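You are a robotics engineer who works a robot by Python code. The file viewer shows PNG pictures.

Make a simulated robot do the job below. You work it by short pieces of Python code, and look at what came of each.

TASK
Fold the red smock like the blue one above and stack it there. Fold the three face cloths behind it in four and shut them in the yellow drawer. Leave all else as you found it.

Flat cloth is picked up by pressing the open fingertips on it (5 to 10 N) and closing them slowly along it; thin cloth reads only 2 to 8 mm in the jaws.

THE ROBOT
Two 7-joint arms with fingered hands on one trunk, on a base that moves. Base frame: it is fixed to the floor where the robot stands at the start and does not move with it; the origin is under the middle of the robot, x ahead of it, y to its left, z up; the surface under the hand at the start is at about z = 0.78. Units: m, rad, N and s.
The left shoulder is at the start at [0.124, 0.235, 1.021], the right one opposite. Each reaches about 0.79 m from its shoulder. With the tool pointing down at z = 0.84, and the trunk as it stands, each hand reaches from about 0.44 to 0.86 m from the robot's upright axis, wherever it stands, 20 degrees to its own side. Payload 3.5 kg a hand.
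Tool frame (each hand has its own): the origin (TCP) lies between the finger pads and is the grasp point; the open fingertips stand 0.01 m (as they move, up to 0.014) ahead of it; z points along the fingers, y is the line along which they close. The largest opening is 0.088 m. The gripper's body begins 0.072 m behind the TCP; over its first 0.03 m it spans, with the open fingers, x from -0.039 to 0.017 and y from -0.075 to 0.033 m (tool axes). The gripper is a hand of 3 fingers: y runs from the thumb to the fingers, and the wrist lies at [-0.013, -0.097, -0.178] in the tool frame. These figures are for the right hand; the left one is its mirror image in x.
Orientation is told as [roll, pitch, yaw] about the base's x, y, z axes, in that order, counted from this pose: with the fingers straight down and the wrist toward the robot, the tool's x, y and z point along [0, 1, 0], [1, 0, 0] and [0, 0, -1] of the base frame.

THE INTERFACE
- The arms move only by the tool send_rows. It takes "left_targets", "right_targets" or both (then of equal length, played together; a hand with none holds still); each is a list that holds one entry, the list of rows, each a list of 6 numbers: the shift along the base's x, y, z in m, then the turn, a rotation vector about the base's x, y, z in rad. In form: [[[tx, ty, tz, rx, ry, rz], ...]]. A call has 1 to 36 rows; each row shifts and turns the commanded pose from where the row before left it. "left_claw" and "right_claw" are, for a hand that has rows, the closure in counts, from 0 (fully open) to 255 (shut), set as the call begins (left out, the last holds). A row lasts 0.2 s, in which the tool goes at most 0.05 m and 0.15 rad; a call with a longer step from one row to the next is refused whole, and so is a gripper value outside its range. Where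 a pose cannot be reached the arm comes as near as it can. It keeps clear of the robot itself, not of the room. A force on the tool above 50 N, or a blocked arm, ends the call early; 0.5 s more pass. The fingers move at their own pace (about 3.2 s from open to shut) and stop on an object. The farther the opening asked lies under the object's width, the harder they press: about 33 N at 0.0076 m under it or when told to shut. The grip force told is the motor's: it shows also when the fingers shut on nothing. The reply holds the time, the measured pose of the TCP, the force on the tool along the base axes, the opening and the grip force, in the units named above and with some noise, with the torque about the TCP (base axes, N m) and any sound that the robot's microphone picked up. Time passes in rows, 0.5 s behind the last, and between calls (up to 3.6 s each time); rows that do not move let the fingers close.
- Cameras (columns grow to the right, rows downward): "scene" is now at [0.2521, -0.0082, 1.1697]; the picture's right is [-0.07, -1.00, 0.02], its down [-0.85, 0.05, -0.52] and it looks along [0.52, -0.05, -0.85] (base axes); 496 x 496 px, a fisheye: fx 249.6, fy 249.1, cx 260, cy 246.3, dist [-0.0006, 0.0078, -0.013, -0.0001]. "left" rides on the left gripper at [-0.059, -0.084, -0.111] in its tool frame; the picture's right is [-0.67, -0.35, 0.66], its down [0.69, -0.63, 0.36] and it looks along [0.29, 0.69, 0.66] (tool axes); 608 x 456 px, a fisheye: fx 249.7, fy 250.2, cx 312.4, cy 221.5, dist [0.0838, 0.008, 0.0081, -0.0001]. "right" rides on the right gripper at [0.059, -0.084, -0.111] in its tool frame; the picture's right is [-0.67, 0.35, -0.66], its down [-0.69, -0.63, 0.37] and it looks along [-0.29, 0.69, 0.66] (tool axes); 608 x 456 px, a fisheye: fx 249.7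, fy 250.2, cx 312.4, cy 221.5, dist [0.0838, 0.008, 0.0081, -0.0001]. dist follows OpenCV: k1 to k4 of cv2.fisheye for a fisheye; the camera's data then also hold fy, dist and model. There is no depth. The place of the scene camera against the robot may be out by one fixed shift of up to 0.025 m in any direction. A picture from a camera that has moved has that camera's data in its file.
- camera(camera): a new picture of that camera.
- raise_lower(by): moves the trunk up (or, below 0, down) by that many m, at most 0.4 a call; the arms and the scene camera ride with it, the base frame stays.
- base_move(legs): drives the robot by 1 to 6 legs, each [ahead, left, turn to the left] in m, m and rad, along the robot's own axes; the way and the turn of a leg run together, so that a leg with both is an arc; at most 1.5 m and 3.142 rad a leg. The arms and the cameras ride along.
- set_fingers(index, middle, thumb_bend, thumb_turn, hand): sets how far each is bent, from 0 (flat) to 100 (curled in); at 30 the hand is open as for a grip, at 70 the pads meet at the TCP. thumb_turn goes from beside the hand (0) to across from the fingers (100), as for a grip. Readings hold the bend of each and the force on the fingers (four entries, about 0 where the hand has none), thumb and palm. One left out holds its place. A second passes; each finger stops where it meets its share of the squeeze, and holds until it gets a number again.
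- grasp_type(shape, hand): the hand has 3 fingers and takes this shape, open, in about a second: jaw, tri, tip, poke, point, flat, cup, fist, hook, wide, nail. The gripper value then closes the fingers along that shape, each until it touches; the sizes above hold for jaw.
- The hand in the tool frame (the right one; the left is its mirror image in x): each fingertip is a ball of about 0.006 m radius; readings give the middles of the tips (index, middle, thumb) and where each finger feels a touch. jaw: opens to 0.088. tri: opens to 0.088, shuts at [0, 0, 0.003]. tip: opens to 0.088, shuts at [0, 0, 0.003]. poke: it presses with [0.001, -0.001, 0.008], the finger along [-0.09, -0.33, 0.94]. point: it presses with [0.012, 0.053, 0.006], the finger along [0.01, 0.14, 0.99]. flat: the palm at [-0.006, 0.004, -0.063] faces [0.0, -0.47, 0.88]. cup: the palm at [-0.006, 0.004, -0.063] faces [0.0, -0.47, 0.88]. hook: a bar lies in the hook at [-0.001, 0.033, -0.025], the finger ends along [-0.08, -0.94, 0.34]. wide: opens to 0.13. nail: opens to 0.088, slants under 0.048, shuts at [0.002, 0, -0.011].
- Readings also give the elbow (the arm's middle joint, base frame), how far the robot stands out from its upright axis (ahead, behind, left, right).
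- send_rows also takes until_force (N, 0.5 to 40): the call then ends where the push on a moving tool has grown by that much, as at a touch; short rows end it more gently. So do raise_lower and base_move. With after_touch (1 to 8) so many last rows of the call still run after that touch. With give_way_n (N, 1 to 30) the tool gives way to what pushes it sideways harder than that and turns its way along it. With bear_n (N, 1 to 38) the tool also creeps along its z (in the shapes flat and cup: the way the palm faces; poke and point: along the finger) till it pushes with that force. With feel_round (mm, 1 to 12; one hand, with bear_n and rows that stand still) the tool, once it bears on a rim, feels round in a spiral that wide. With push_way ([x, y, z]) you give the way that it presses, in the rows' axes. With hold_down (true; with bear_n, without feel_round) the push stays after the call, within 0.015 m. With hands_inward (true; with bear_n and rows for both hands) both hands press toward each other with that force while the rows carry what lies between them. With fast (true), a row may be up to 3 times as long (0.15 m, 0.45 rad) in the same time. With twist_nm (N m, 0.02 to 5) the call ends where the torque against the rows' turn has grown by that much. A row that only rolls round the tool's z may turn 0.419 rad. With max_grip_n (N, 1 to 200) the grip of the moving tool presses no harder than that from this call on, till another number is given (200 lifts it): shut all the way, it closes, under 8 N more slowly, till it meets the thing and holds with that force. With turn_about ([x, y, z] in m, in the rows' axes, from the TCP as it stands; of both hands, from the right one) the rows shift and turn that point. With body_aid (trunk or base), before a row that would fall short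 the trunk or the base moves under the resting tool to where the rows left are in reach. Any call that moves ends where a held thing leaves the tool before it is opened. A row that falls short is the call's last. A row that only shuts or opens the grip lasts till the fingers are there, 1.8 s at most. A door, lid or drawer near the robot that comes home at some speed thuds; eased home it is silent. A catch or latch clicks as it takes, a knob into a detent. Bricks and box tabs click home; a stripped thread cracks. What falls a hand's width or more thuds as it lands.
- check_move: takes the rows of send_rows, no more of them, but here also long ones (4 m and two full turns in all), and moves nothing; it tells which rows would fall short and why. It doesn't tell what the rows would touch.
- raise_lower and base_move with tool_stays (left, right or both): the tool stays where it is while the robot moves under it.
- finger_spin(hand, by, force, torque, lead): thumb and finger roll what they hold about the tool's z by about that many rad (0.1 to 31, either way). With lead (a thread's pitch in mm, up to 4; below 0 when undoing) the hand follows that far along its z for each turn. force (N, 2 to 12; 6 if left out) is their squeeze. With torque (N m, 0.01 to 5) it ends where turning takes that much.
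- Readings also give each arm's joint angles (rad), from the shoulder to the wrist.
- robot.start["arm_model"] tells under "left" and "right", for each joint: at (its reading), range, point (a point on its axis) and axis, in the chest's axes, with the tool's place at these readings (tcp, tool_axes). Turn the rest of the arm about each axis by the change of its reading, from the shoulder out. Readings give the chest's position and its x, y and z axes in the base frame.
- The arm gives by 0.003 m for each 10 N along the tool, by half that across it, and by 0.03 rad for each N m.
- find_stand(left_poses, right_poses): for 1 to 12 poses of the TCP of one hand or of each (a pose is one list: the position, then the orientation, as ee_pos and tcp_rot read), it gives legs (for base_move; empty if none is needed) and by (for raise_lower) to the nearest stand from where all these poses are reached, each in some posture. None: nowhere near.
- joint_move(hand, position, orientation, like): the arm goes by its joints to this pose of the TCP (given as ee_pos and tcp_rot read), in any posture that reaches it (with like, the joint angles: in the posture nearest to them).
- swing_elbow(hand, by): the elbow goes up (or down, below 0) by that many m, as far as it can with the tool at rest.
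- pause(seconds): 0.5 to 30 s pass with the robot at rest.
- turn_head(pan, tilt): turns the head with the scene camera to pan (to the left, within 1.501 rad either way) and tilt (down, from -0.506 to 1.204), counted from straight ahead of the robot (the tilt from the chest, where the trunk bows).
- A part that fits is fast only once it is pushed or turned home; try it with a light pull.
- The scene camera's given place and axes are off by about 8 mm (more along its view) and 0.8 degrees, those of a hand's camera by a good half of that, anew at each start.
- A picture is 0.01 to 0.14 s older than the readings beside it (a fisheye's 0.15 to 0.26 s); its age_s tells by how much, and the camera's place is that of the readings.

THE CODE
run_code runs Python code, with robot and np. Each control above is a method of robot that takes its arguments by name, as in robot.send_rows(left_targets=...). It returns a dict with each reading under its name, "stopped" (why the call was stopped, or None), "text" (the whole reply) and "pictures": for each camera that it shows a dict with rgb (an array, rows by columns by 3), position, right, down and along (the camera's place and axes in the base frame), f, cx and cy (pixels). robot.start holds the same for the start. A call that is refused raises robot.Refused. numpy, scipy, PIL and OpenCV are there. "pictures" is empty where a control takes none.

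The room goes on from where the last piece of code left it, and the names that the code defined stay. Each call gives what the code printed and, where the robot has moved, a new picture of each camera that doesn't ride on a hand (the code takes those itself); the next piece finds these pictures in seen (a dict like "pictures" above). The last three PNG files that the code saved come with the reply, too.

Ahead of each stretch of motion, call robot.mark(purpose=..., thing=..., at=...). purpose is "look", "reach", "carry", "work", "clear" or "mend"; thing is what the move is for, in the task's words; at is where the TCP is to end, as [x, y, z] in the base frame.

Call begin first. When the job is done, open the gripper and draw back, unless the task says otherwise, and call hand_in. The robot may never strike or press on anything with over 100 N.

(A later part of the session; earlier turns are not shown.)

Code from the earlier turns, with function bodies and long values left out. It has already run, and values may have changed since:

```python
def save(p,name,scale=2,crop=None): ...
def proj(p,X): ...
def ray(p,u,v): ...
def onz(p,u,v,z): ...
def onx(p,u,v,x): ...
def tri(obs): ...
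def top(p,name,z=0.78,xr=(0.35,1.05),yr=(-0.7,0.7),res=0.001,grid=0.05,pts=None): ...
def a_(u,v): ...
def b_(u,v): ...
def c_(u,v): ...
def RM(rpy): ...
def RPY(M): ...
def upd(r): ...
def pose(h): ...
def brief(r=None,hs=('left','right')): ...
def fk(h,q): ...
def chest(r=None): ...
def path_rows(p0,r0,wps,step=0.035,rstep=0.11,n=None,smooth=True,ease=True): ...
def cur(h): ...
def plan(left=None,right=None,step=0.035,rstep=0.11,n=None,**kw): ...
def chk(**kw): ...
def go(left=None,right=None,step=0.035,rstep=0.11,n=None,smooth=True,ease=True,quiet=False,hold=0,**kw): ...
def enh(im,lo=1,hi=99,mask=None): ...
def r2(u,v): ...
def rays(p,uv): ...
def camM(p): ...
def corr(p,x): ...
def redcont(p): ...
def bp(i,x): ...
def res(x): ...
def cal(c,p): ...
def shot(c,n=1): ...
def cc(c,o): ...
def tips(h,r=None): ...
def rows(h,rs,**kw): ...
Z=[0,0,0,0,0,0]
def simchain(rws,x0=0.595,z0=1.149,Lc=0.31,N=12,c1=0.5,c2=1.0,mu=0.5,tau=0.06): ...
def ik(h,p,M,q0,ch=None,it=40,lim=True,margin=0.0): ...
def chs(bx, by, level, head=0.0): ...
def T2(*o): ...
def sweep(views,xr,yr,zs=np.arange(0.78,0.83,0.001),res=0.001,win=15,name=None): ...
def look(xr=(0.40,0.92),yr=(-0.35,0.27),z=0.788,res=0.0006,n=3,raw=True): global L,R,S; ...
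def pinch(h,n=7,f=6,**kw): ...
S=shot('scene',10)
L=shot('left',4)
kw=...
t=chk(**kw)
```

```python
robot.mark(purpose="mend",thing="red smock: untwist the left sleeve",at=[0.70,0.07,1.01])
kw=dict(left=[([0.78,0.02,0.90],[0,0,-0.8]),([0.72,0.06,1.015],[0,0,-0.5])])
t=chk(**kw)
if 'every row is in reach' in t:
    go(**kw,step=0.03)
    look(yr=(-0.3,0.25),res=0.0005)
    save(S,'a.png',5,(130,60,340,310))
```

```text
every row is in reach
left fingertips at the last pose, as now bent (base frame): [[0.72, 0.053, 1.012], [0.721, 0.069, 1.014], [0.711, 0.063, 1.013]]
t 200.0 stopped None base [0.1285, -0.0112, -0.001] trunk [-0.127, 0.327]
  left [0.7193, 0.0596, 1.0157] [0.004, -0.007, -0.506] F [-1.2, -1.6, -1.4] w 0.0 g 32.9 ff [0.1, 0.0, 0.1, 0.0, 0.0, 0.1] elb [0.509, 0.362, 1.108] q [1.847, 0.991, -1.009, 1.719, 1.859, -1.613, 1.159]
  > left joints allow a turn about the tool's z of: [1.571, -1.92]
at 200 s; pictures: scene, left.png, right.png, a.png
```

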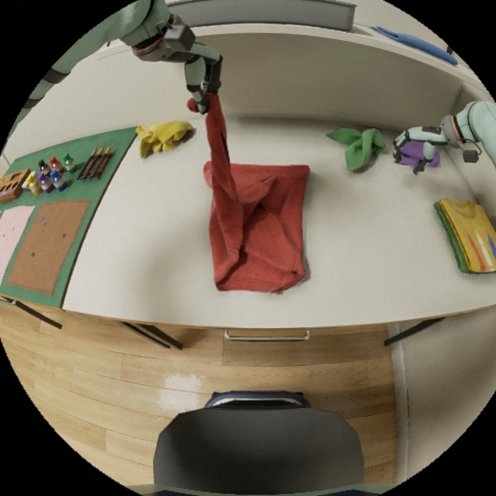

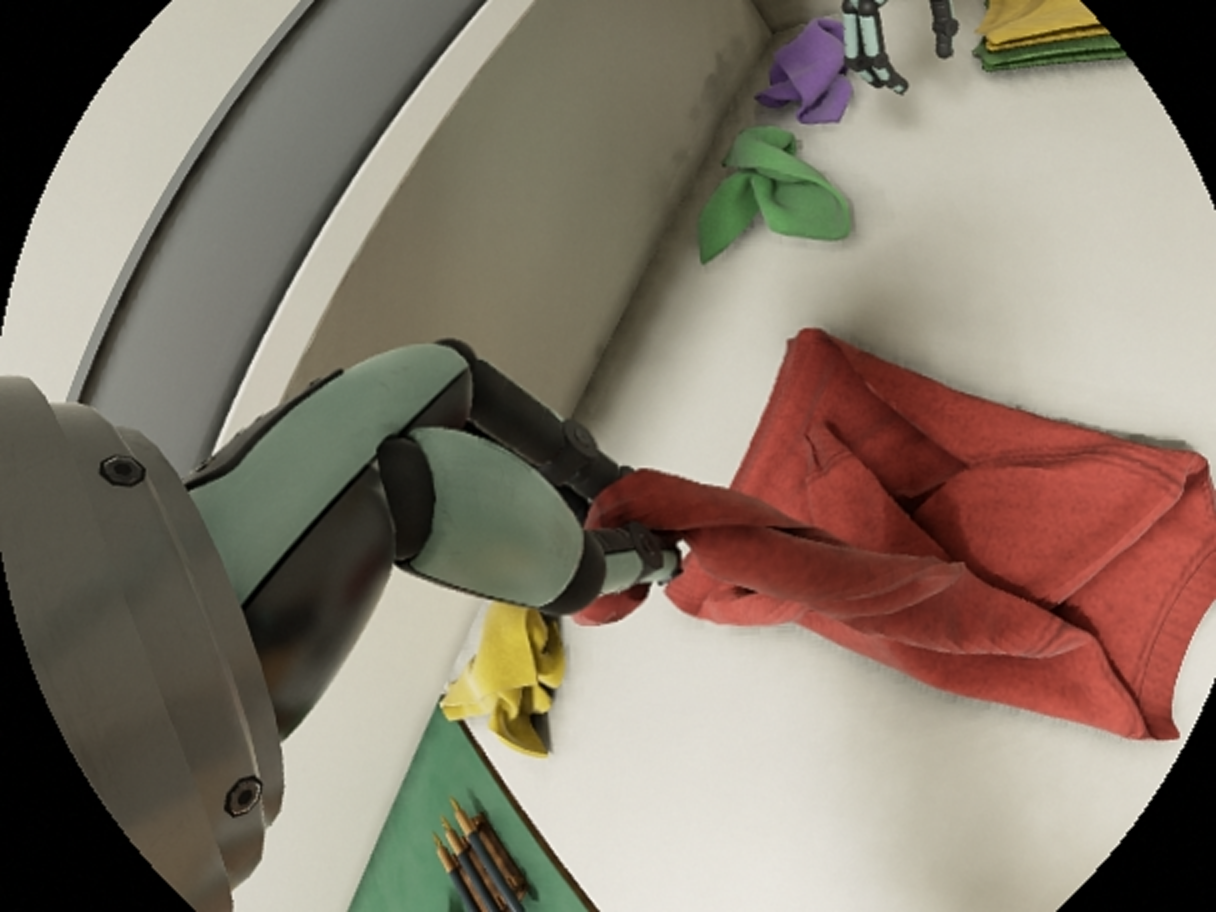

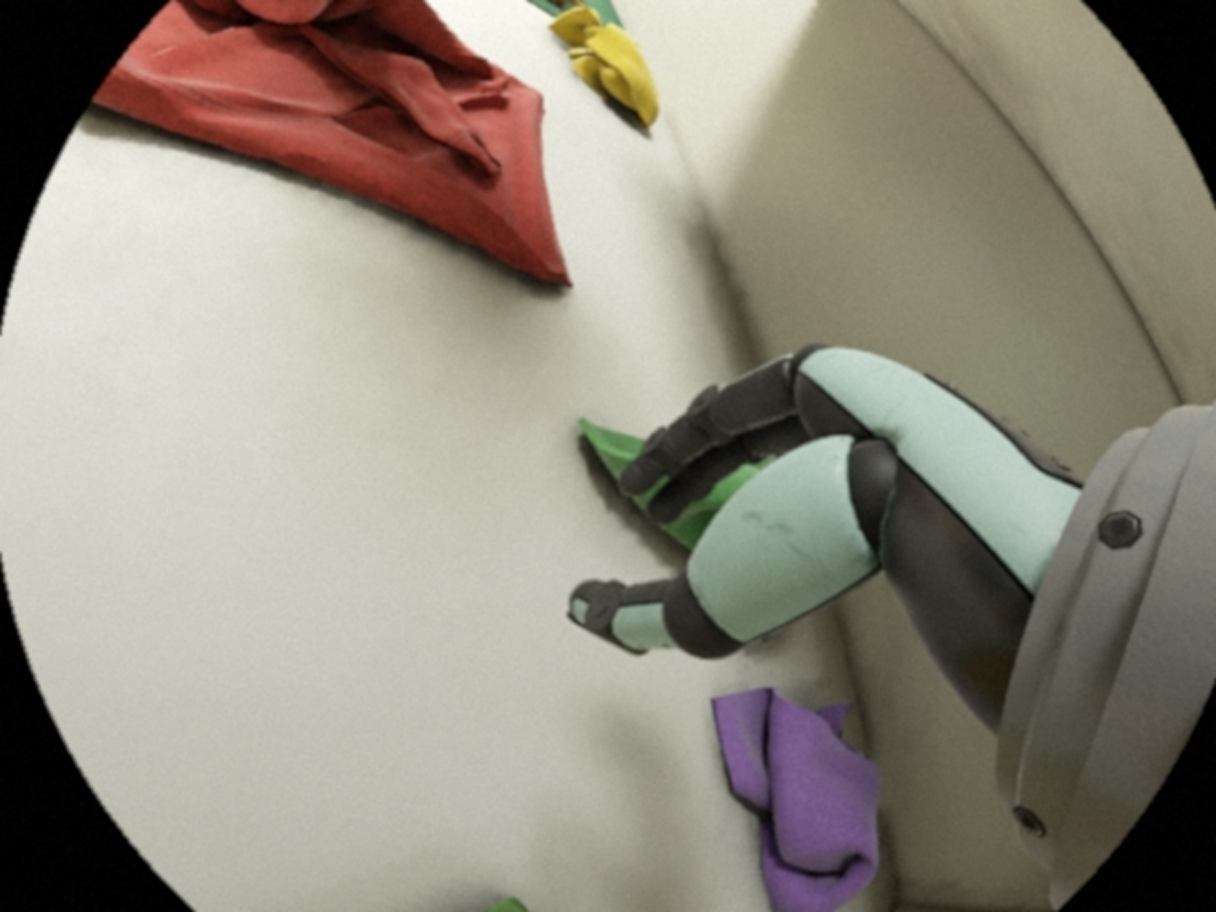

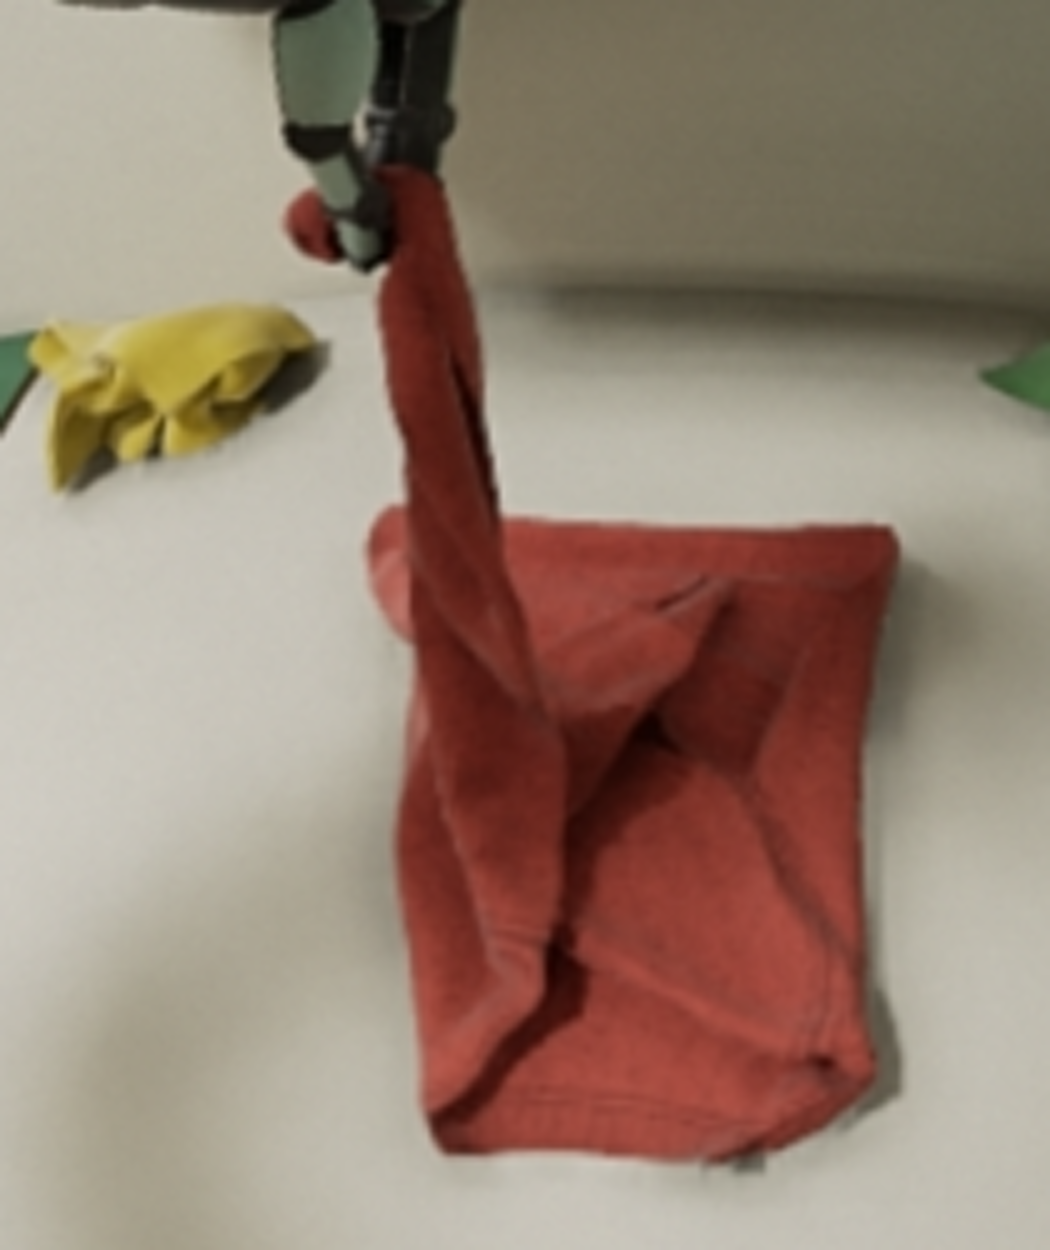

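```python
for yw in(1.6,1.4,1.2):
    kw=dict(left=[([0.70,0.085,1.015],[0,0,0.4]),([0.69,0.11,1.01],[0,0,yw])])
    t=chk(**kw,rstep=0.14)
    if 'every row is in reach' in t:
        go(**kw,rstep=0.14)
        look(yr=(-0.3,0.25),res=0.0005)
        save(S,'a.png',5,(130,60,340,310));break
```

```text
left hand would fall short: row 17 (row 17: joint 5, 7 at its end (1 is at the shoulder); short by 0.002 m and 0.07 rad; another posture of the arm reaches the last pose; with body_aid the robot looks for a place from which the rows are in reach)
left fingertips at the last pose, as now bent (base frame): [[0.696, 0.114, 1.006], [0.681, 0.107, 1.008], [0.692, 0.101, 1.007]]
every row is in reach
left fingertips at the last pose, as now bent (base frame): [[0.697, 0.113, 1.006], [0.681, 0.109, 1.008], [0.69, 0.101, 1.007]]
t 203.5 stopped None base [0.1285, -0.0112, -0.001] trunk [-0.127, 0.327]
  left [0.6898, 0.1105, 1.0102] [0.003, 0.005, 1.402] F [-1.2, 0.0, -1.3] w 0.0 g 32.7 ff [0.0, 0.0, 0.0, 0.1, 0.1, 0.0] elb [0.464, 0.22, 1.267] q [2.623, 0.641, -2.176, 1.443, 2.728, -2.037, 3.012]
  > left joints allow a turn about the tool's z of: [3.316, 0.0]
at 204 s; pictures: scene, left.png, right.png, a.png
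```

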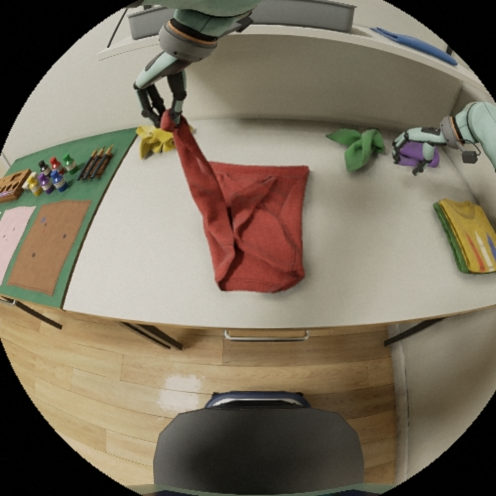

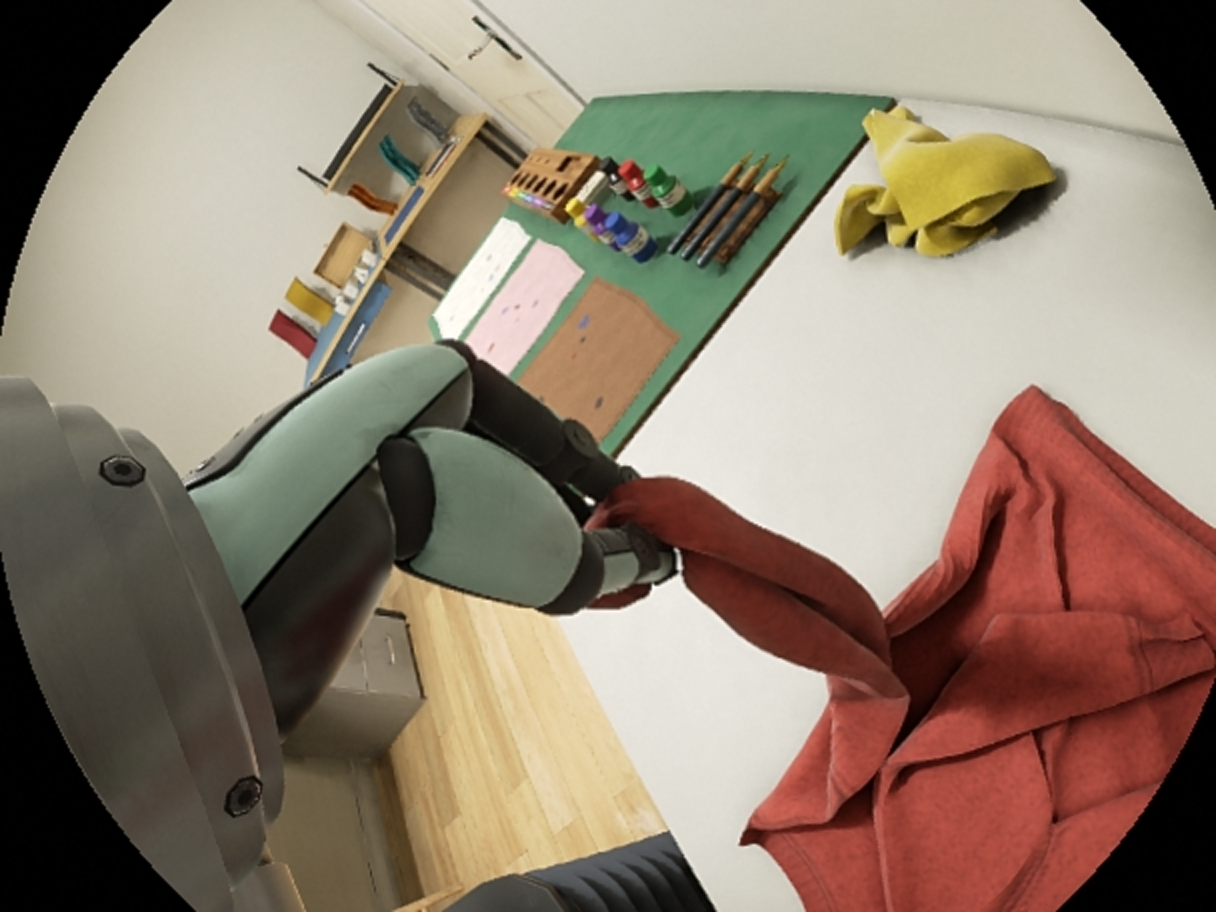

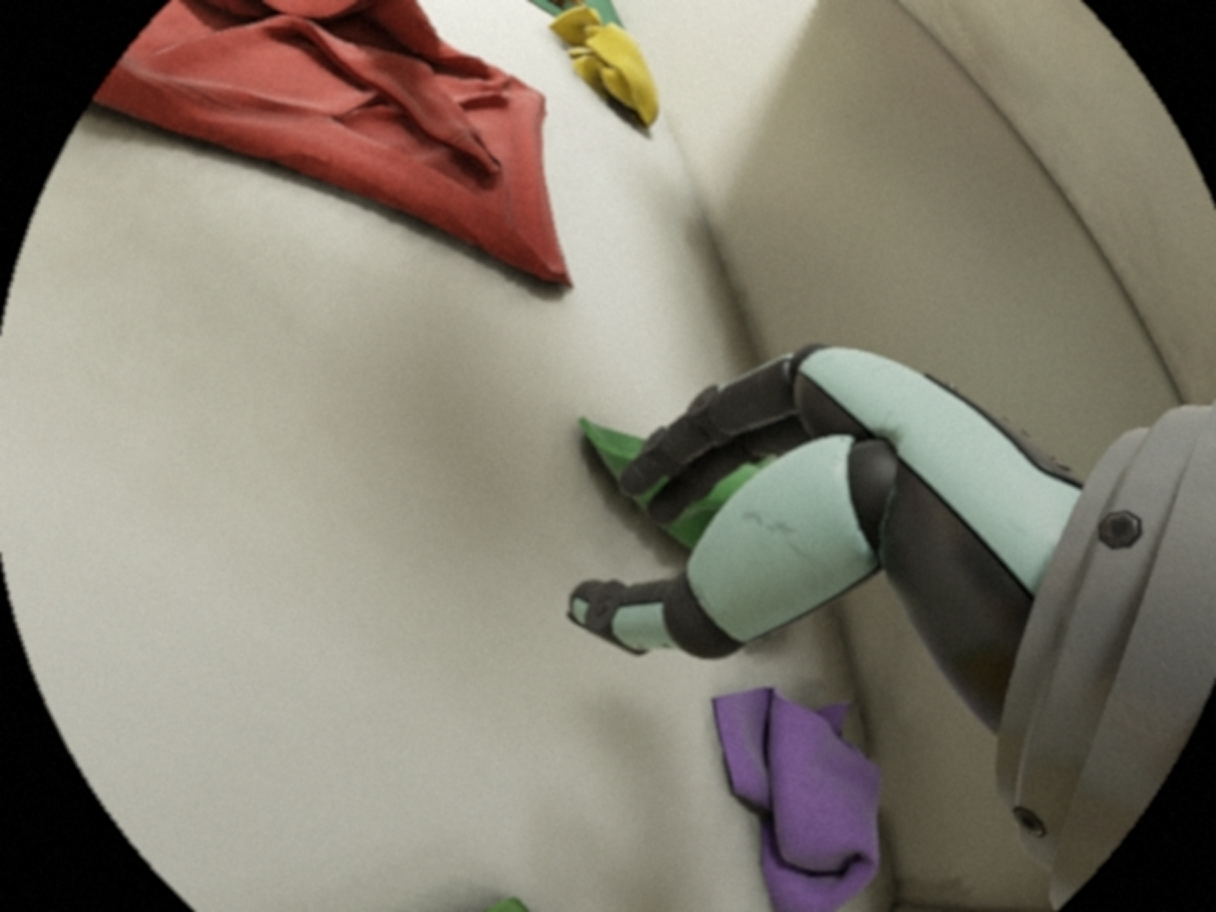

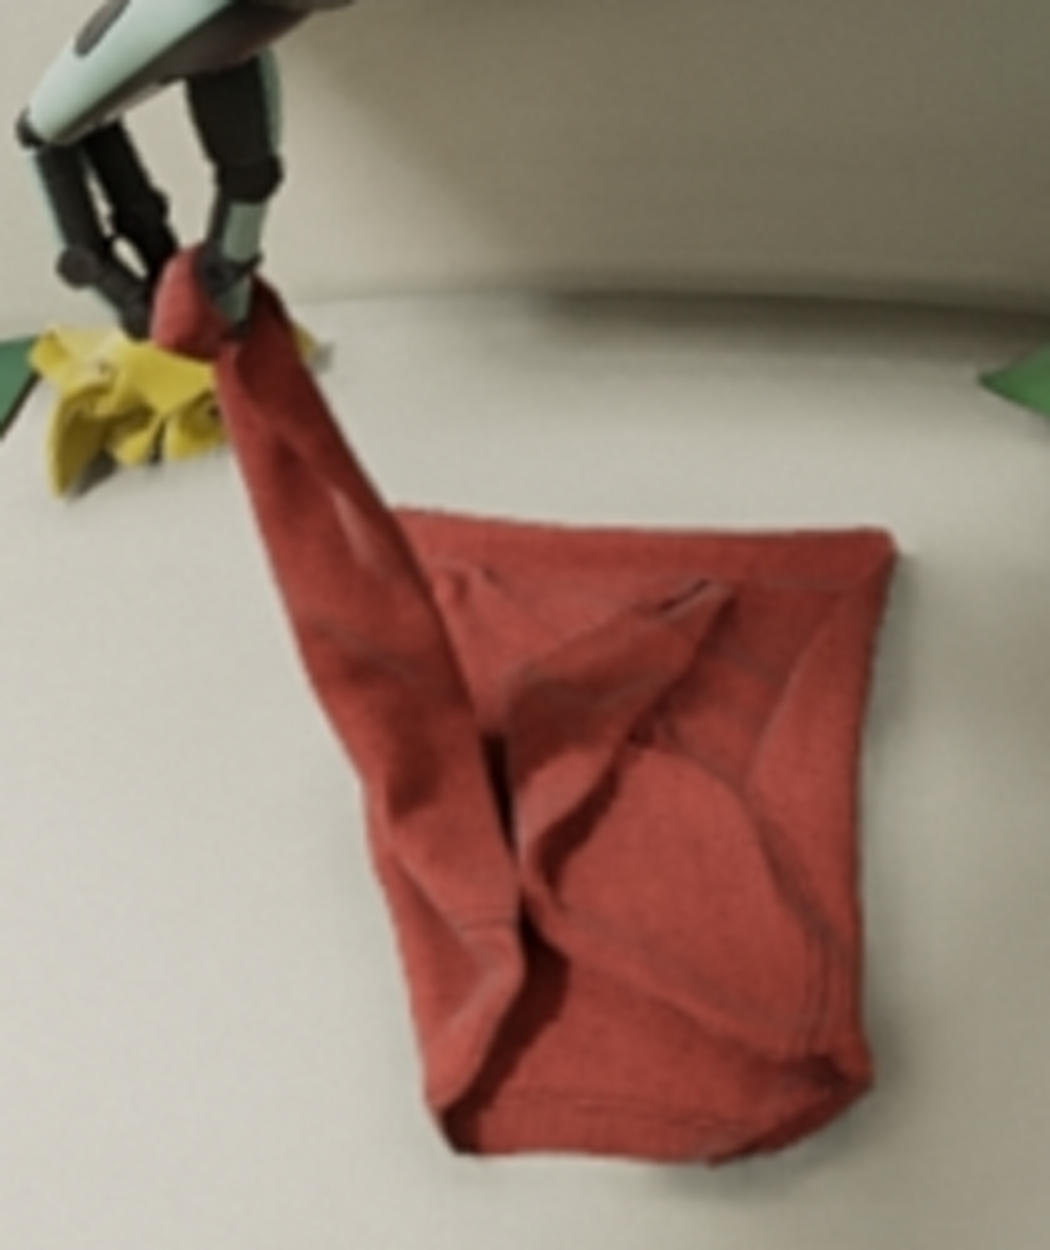

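```python
for yw in(1.3,1.1,0.9,0.7):
    kw=dict(left=[([0.72,0.21,0.96],[0,0,1.35]),([0.755,0.315,0.84],[0,0,yw])])
    t=chk(**kw)
    if 'every row is in reach' in t:
        go(**kw,step=0.025)
        look(yr=(-0.2,0.4),res=0.0005);break
```

```text
every row is in reach
left fingertips at the last pose, as now bent (base frame): [[0.762, 0.317, 0.836], [0.746, 0.314, 0.837], [0.754, 0.307, 0.837]]
t 206.8 stopped None base [0.1285, -0.0112, -0.001] trunk [-0.127, 0.327]
  left [0.7545, 0.3156, 0.8394] [0.002, -0.005, 1.304] F [-2.2, -0.6, 0.8] w 0.0 g 33.1 ff [0.0, 0.0, 0.0, 0.1, 0.0, 0.1] elb [0.496, 0.354, 1.16] q [2.162, 1.012, -2.192, 1.506, 1.957, -1.587, 2.667]
  > left joints allow a turn about the tool's z of: [1.396, -0.698]
at 207 s; pictures: scene, a.png, left.png, right.png
```

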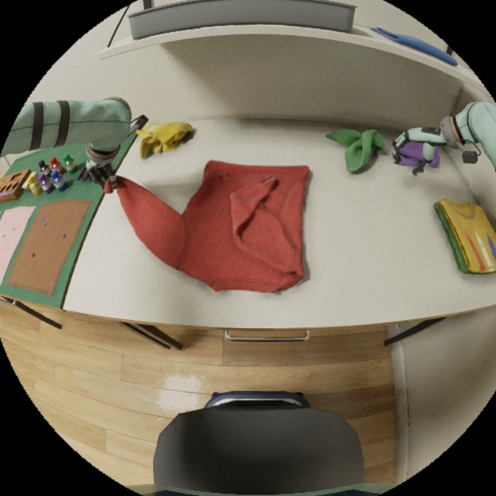

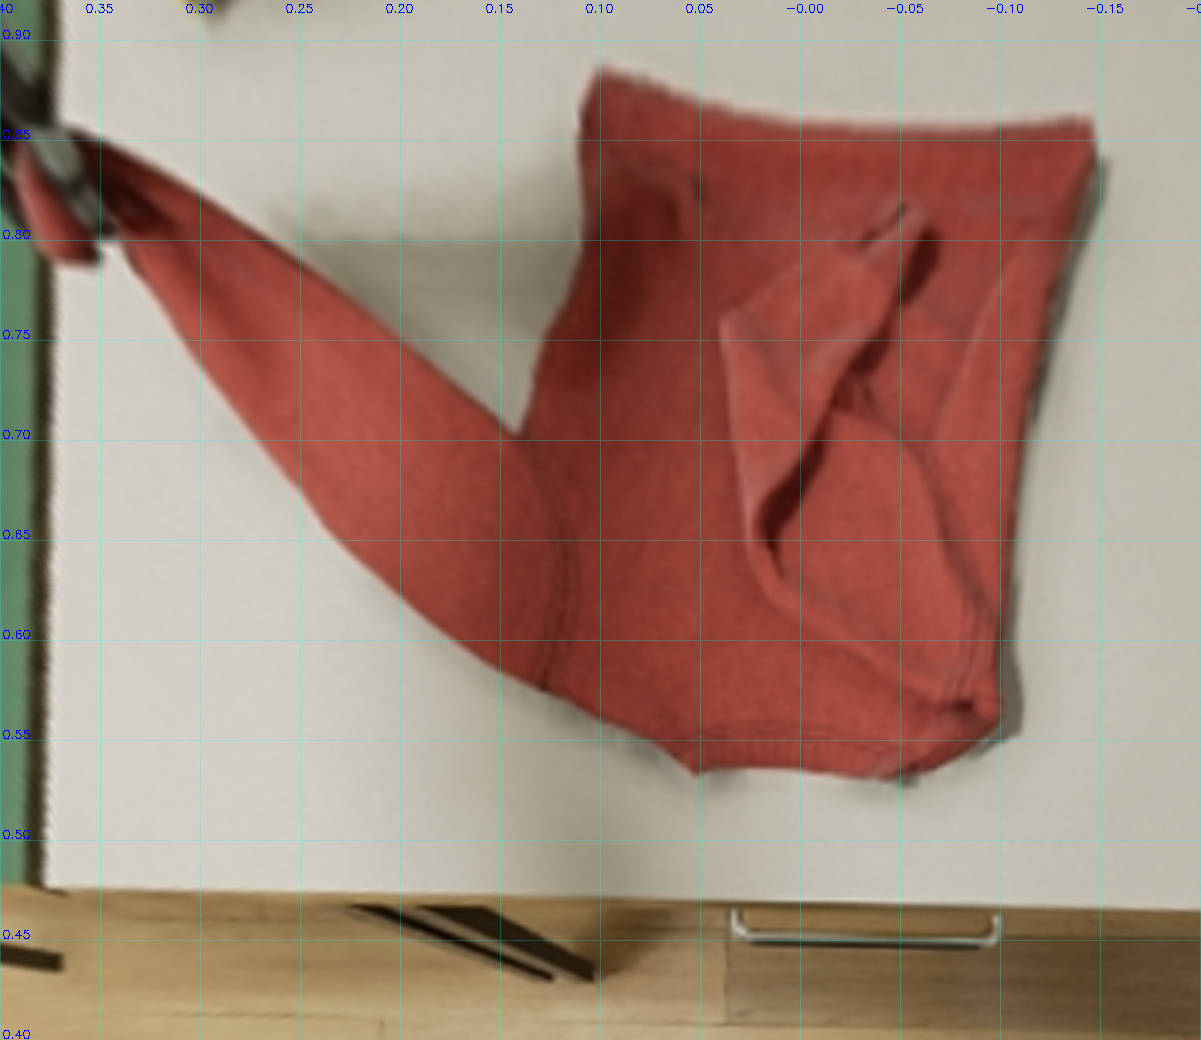

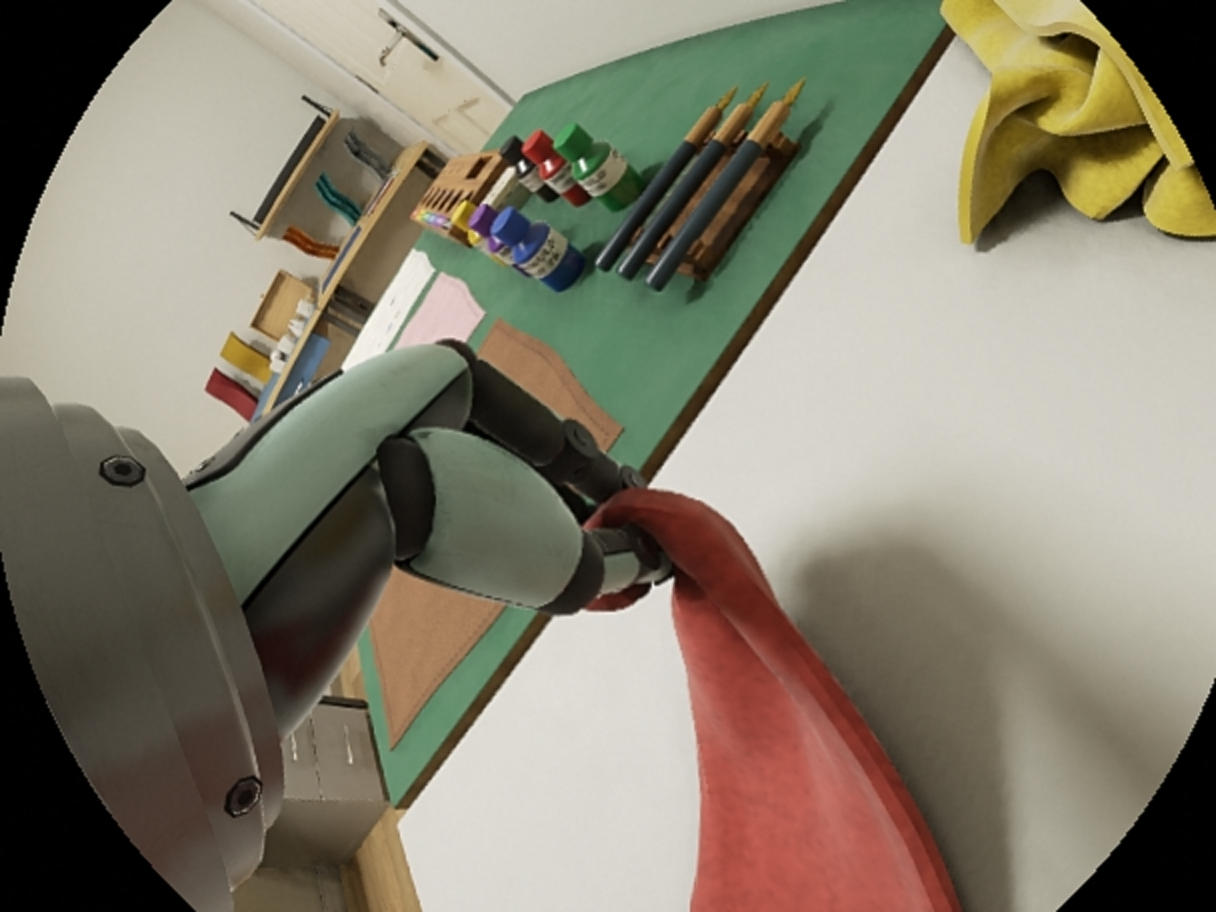

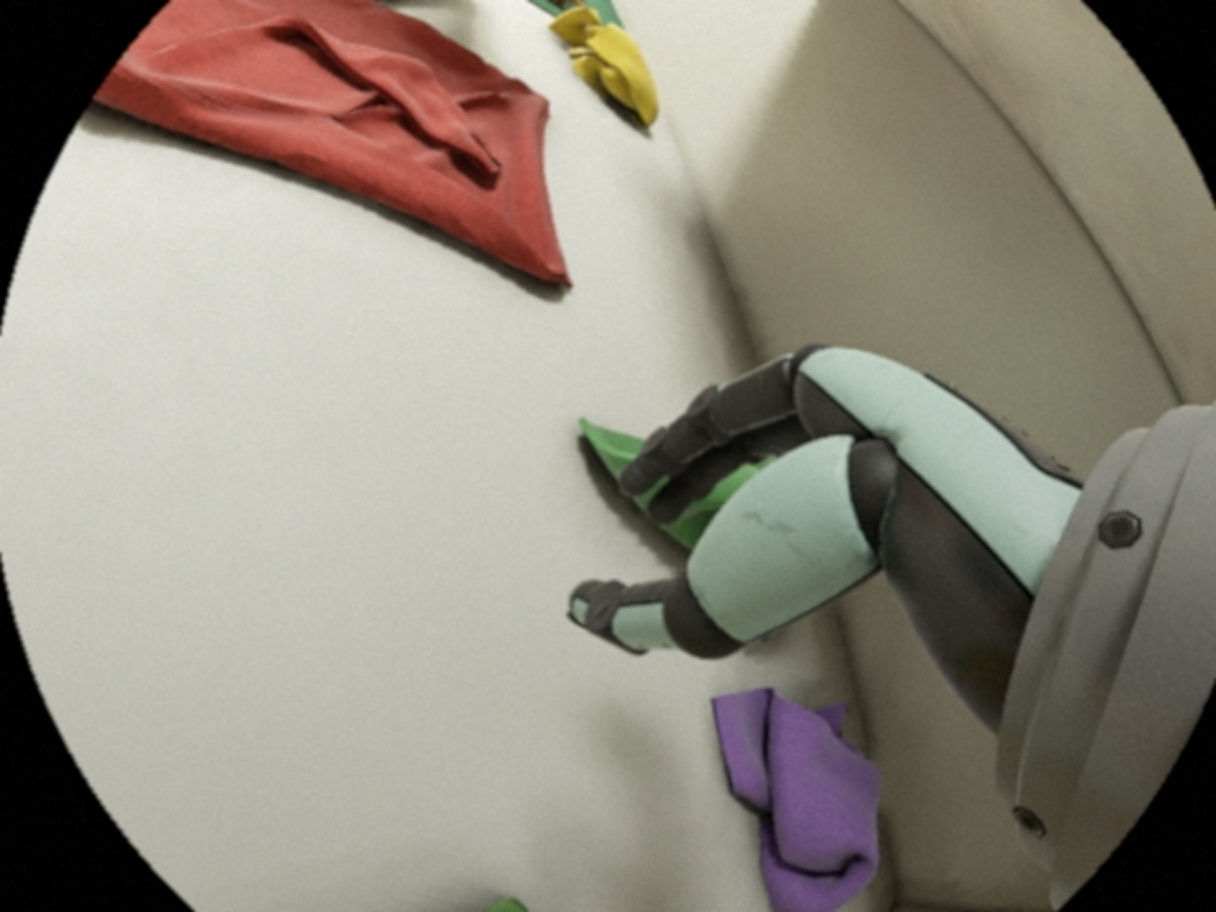

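```python
go(left=[([0.762,0.325,0.812],None)],step=0.02,quiet=True)
r=rows('left',[Z]*3,left_claw=110)
go(left=[([0.765,0.335,0.85],[0,0,1.1]),([0.765,0.335,0.85],[0,0,-0.3])],rstep=0.14)
look(xr=(0.55,0.9),yr=(0.05,0.42),res=0.0004)
top(L,'right.png',z=0.787,xr=(0.55,0.9),yr=(0.05,0.42),res=0.0004)
```

```text
t 210.3 stopped None base [0.1285, -0.0112, -0.001] trunk [-0.127, 0.327]
  left [0.7633, 0.3238, 0.8128] [-0.003, 0.002, 1.302] F [0.3, -1.3, -1.0] w 0.0502 g 0.1 ff [0.0, 0.0, 0.0, 0.0, 0.1, 0.1] elb [0.504, 0.354, 1.141] q [2.087, 0.991, -2.18, 1.447, 1.908, -1.527, 2.635]
  > left_mean force: [-1.14, -1.6, 0.35]
  > right_mean force: [1.82, 0.48, -0.32]
  > left joints allow a turn about the tool's z of: [1.396, -0.698]
t 213.3 stopped None base [0.1285, -0.0112, -0.001] trunk [-0.127, 0.327]
  left [0.7649, 0.3355, 0.8498] [-0.002, 0.002, -0.3] F [0.8, 1.1, -2.2] w 0.0502 g 0.1 ff [0.0, 0.0, 0.0, 0.0, 0.0, 0.0] elb [0.414, 0.463, 1.125] q [1.936, 1.468, -1.892, 1.593, 1.904, -0.656, 0.386]
  > left joints allow a turn about the tool's z of: [1.396, -2.443]
at 213 s; pictures: scene, a.png, left.png, right.png
```

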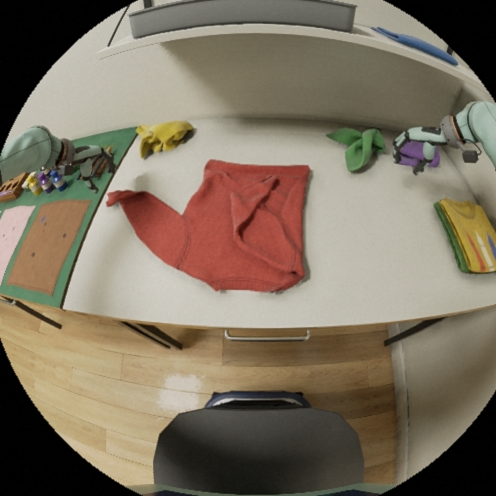

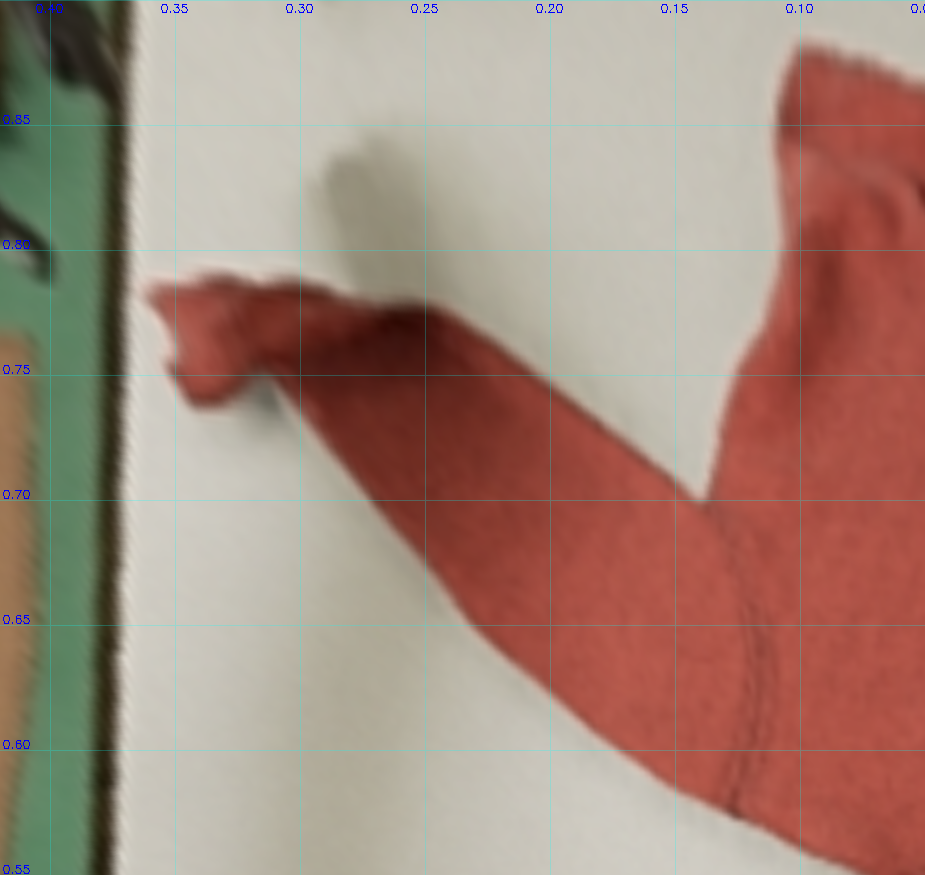

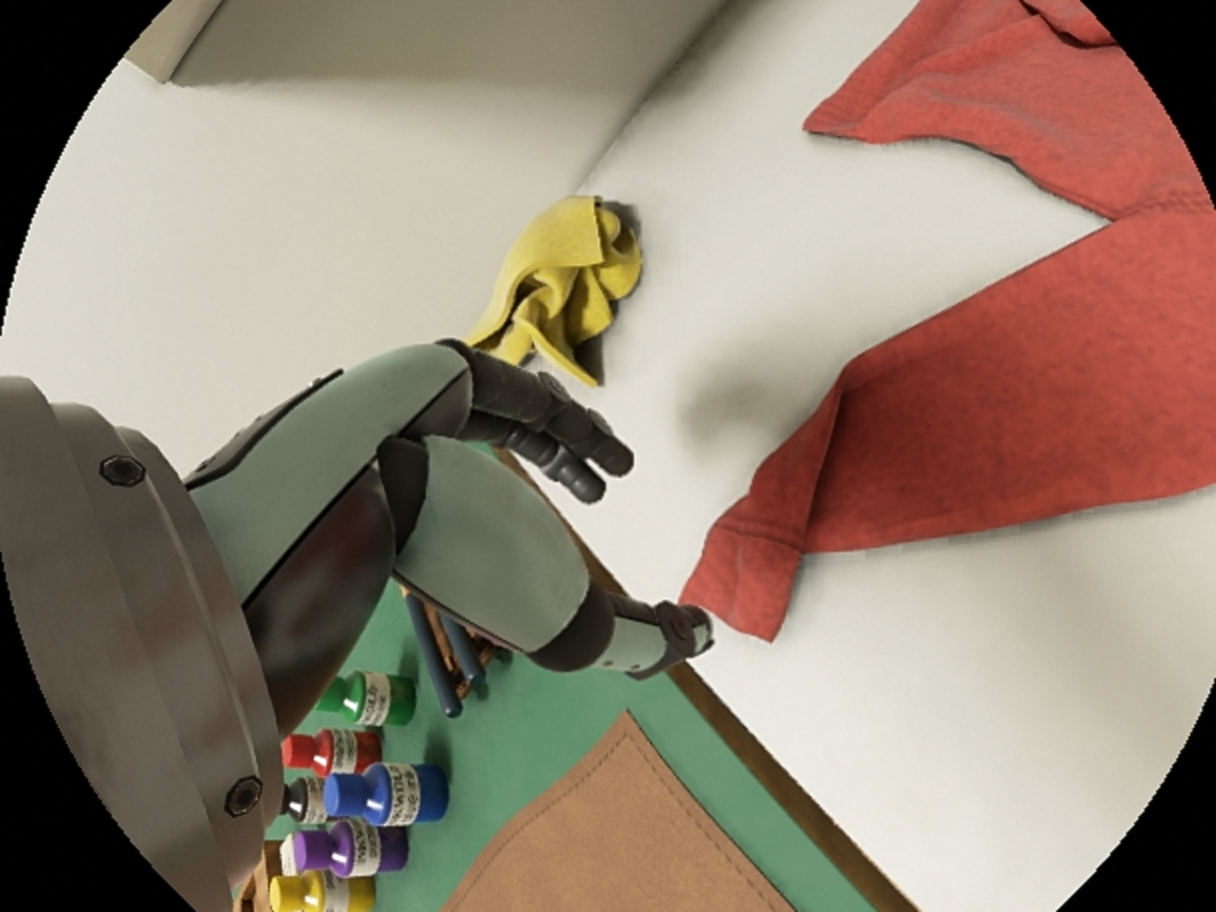

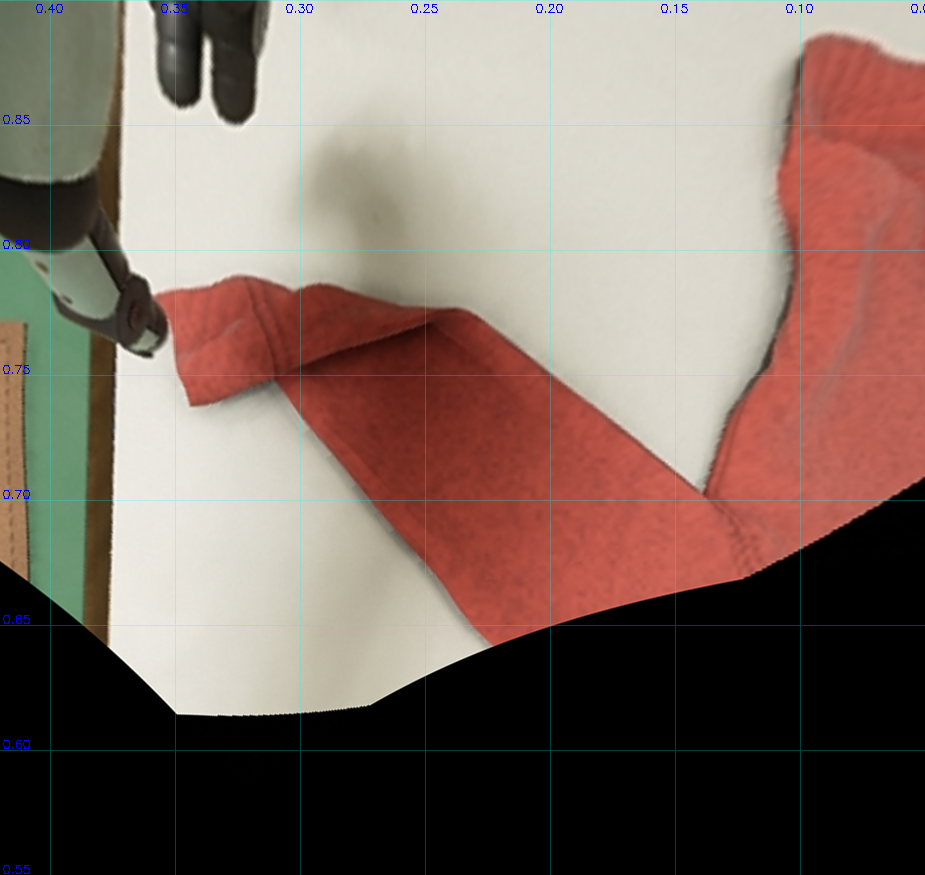

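```python
robot.mark(purpose="mend",thing="red smock: turn the left cuff the right way up",at=[0.745,0.331,0.792])
go(left=[([0.748,0.331,0.815],[0,0,0.1]),([0.747,0.331,0.7935],None)],step=0.02,left_claw=190,quiet=True)
pinch('left',n=6,f=6)
go(left=[([0.755,0.328,0.835],None),([0.785,0.31,0.85],[0,0,0.2]),([0.80,0.295,0.84],[0,0,0.3])],step=0.02)
look(xr=(0.55,0.9),yr=(0.05,0.42),res=0.0004)
```

```text
t 219.0 stopped None base [0.1285, -0.0112, -0.001] trunk [-0.127, 0.327]
  left [0.7465, 0.3298, 0.7912] [0.003, -0.007, 0.096] F [-3.0, 0.6, 6.7] w 0.0 g 32.9 ff [0.0, 0.1, 0.1, 0.1, 0.0, 0.1] elb [0.428, 0.456, 1.115] q [1.894, 1.407, -1.984, 1.754, 1.225, -0.745, 1.44]
  > left_mean force: [-1.29, 0.66, 6.03]
  > right_mean force: [2.47, -0.95, 0.65]
  > left joints allow a turn about the tool's z of: [0.175, -1.92]
t 220.8 stopped None base [0.1285, -0.0112, -0.001] trunk [-0.126, 0.328]
  left [0.8002, 0.2955, 0.8363] [0.0, 0.002, 0.3] F [0.1, 2.0, -0.5] w 0.0 g 33.3 ff [0.0, 0.0, 0.1, 0.1, 0.1, 0.0] elb [0.469, 0.412, 1.129] q [1.998, 1.22, -1.951, 1.566, 1.473, -0.983, 1.585]
  > left joints allow a turn about the tool's z of: [1.745, -1.745]
at 221 s; pictures: scene, a.png, left.png, right.png
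```

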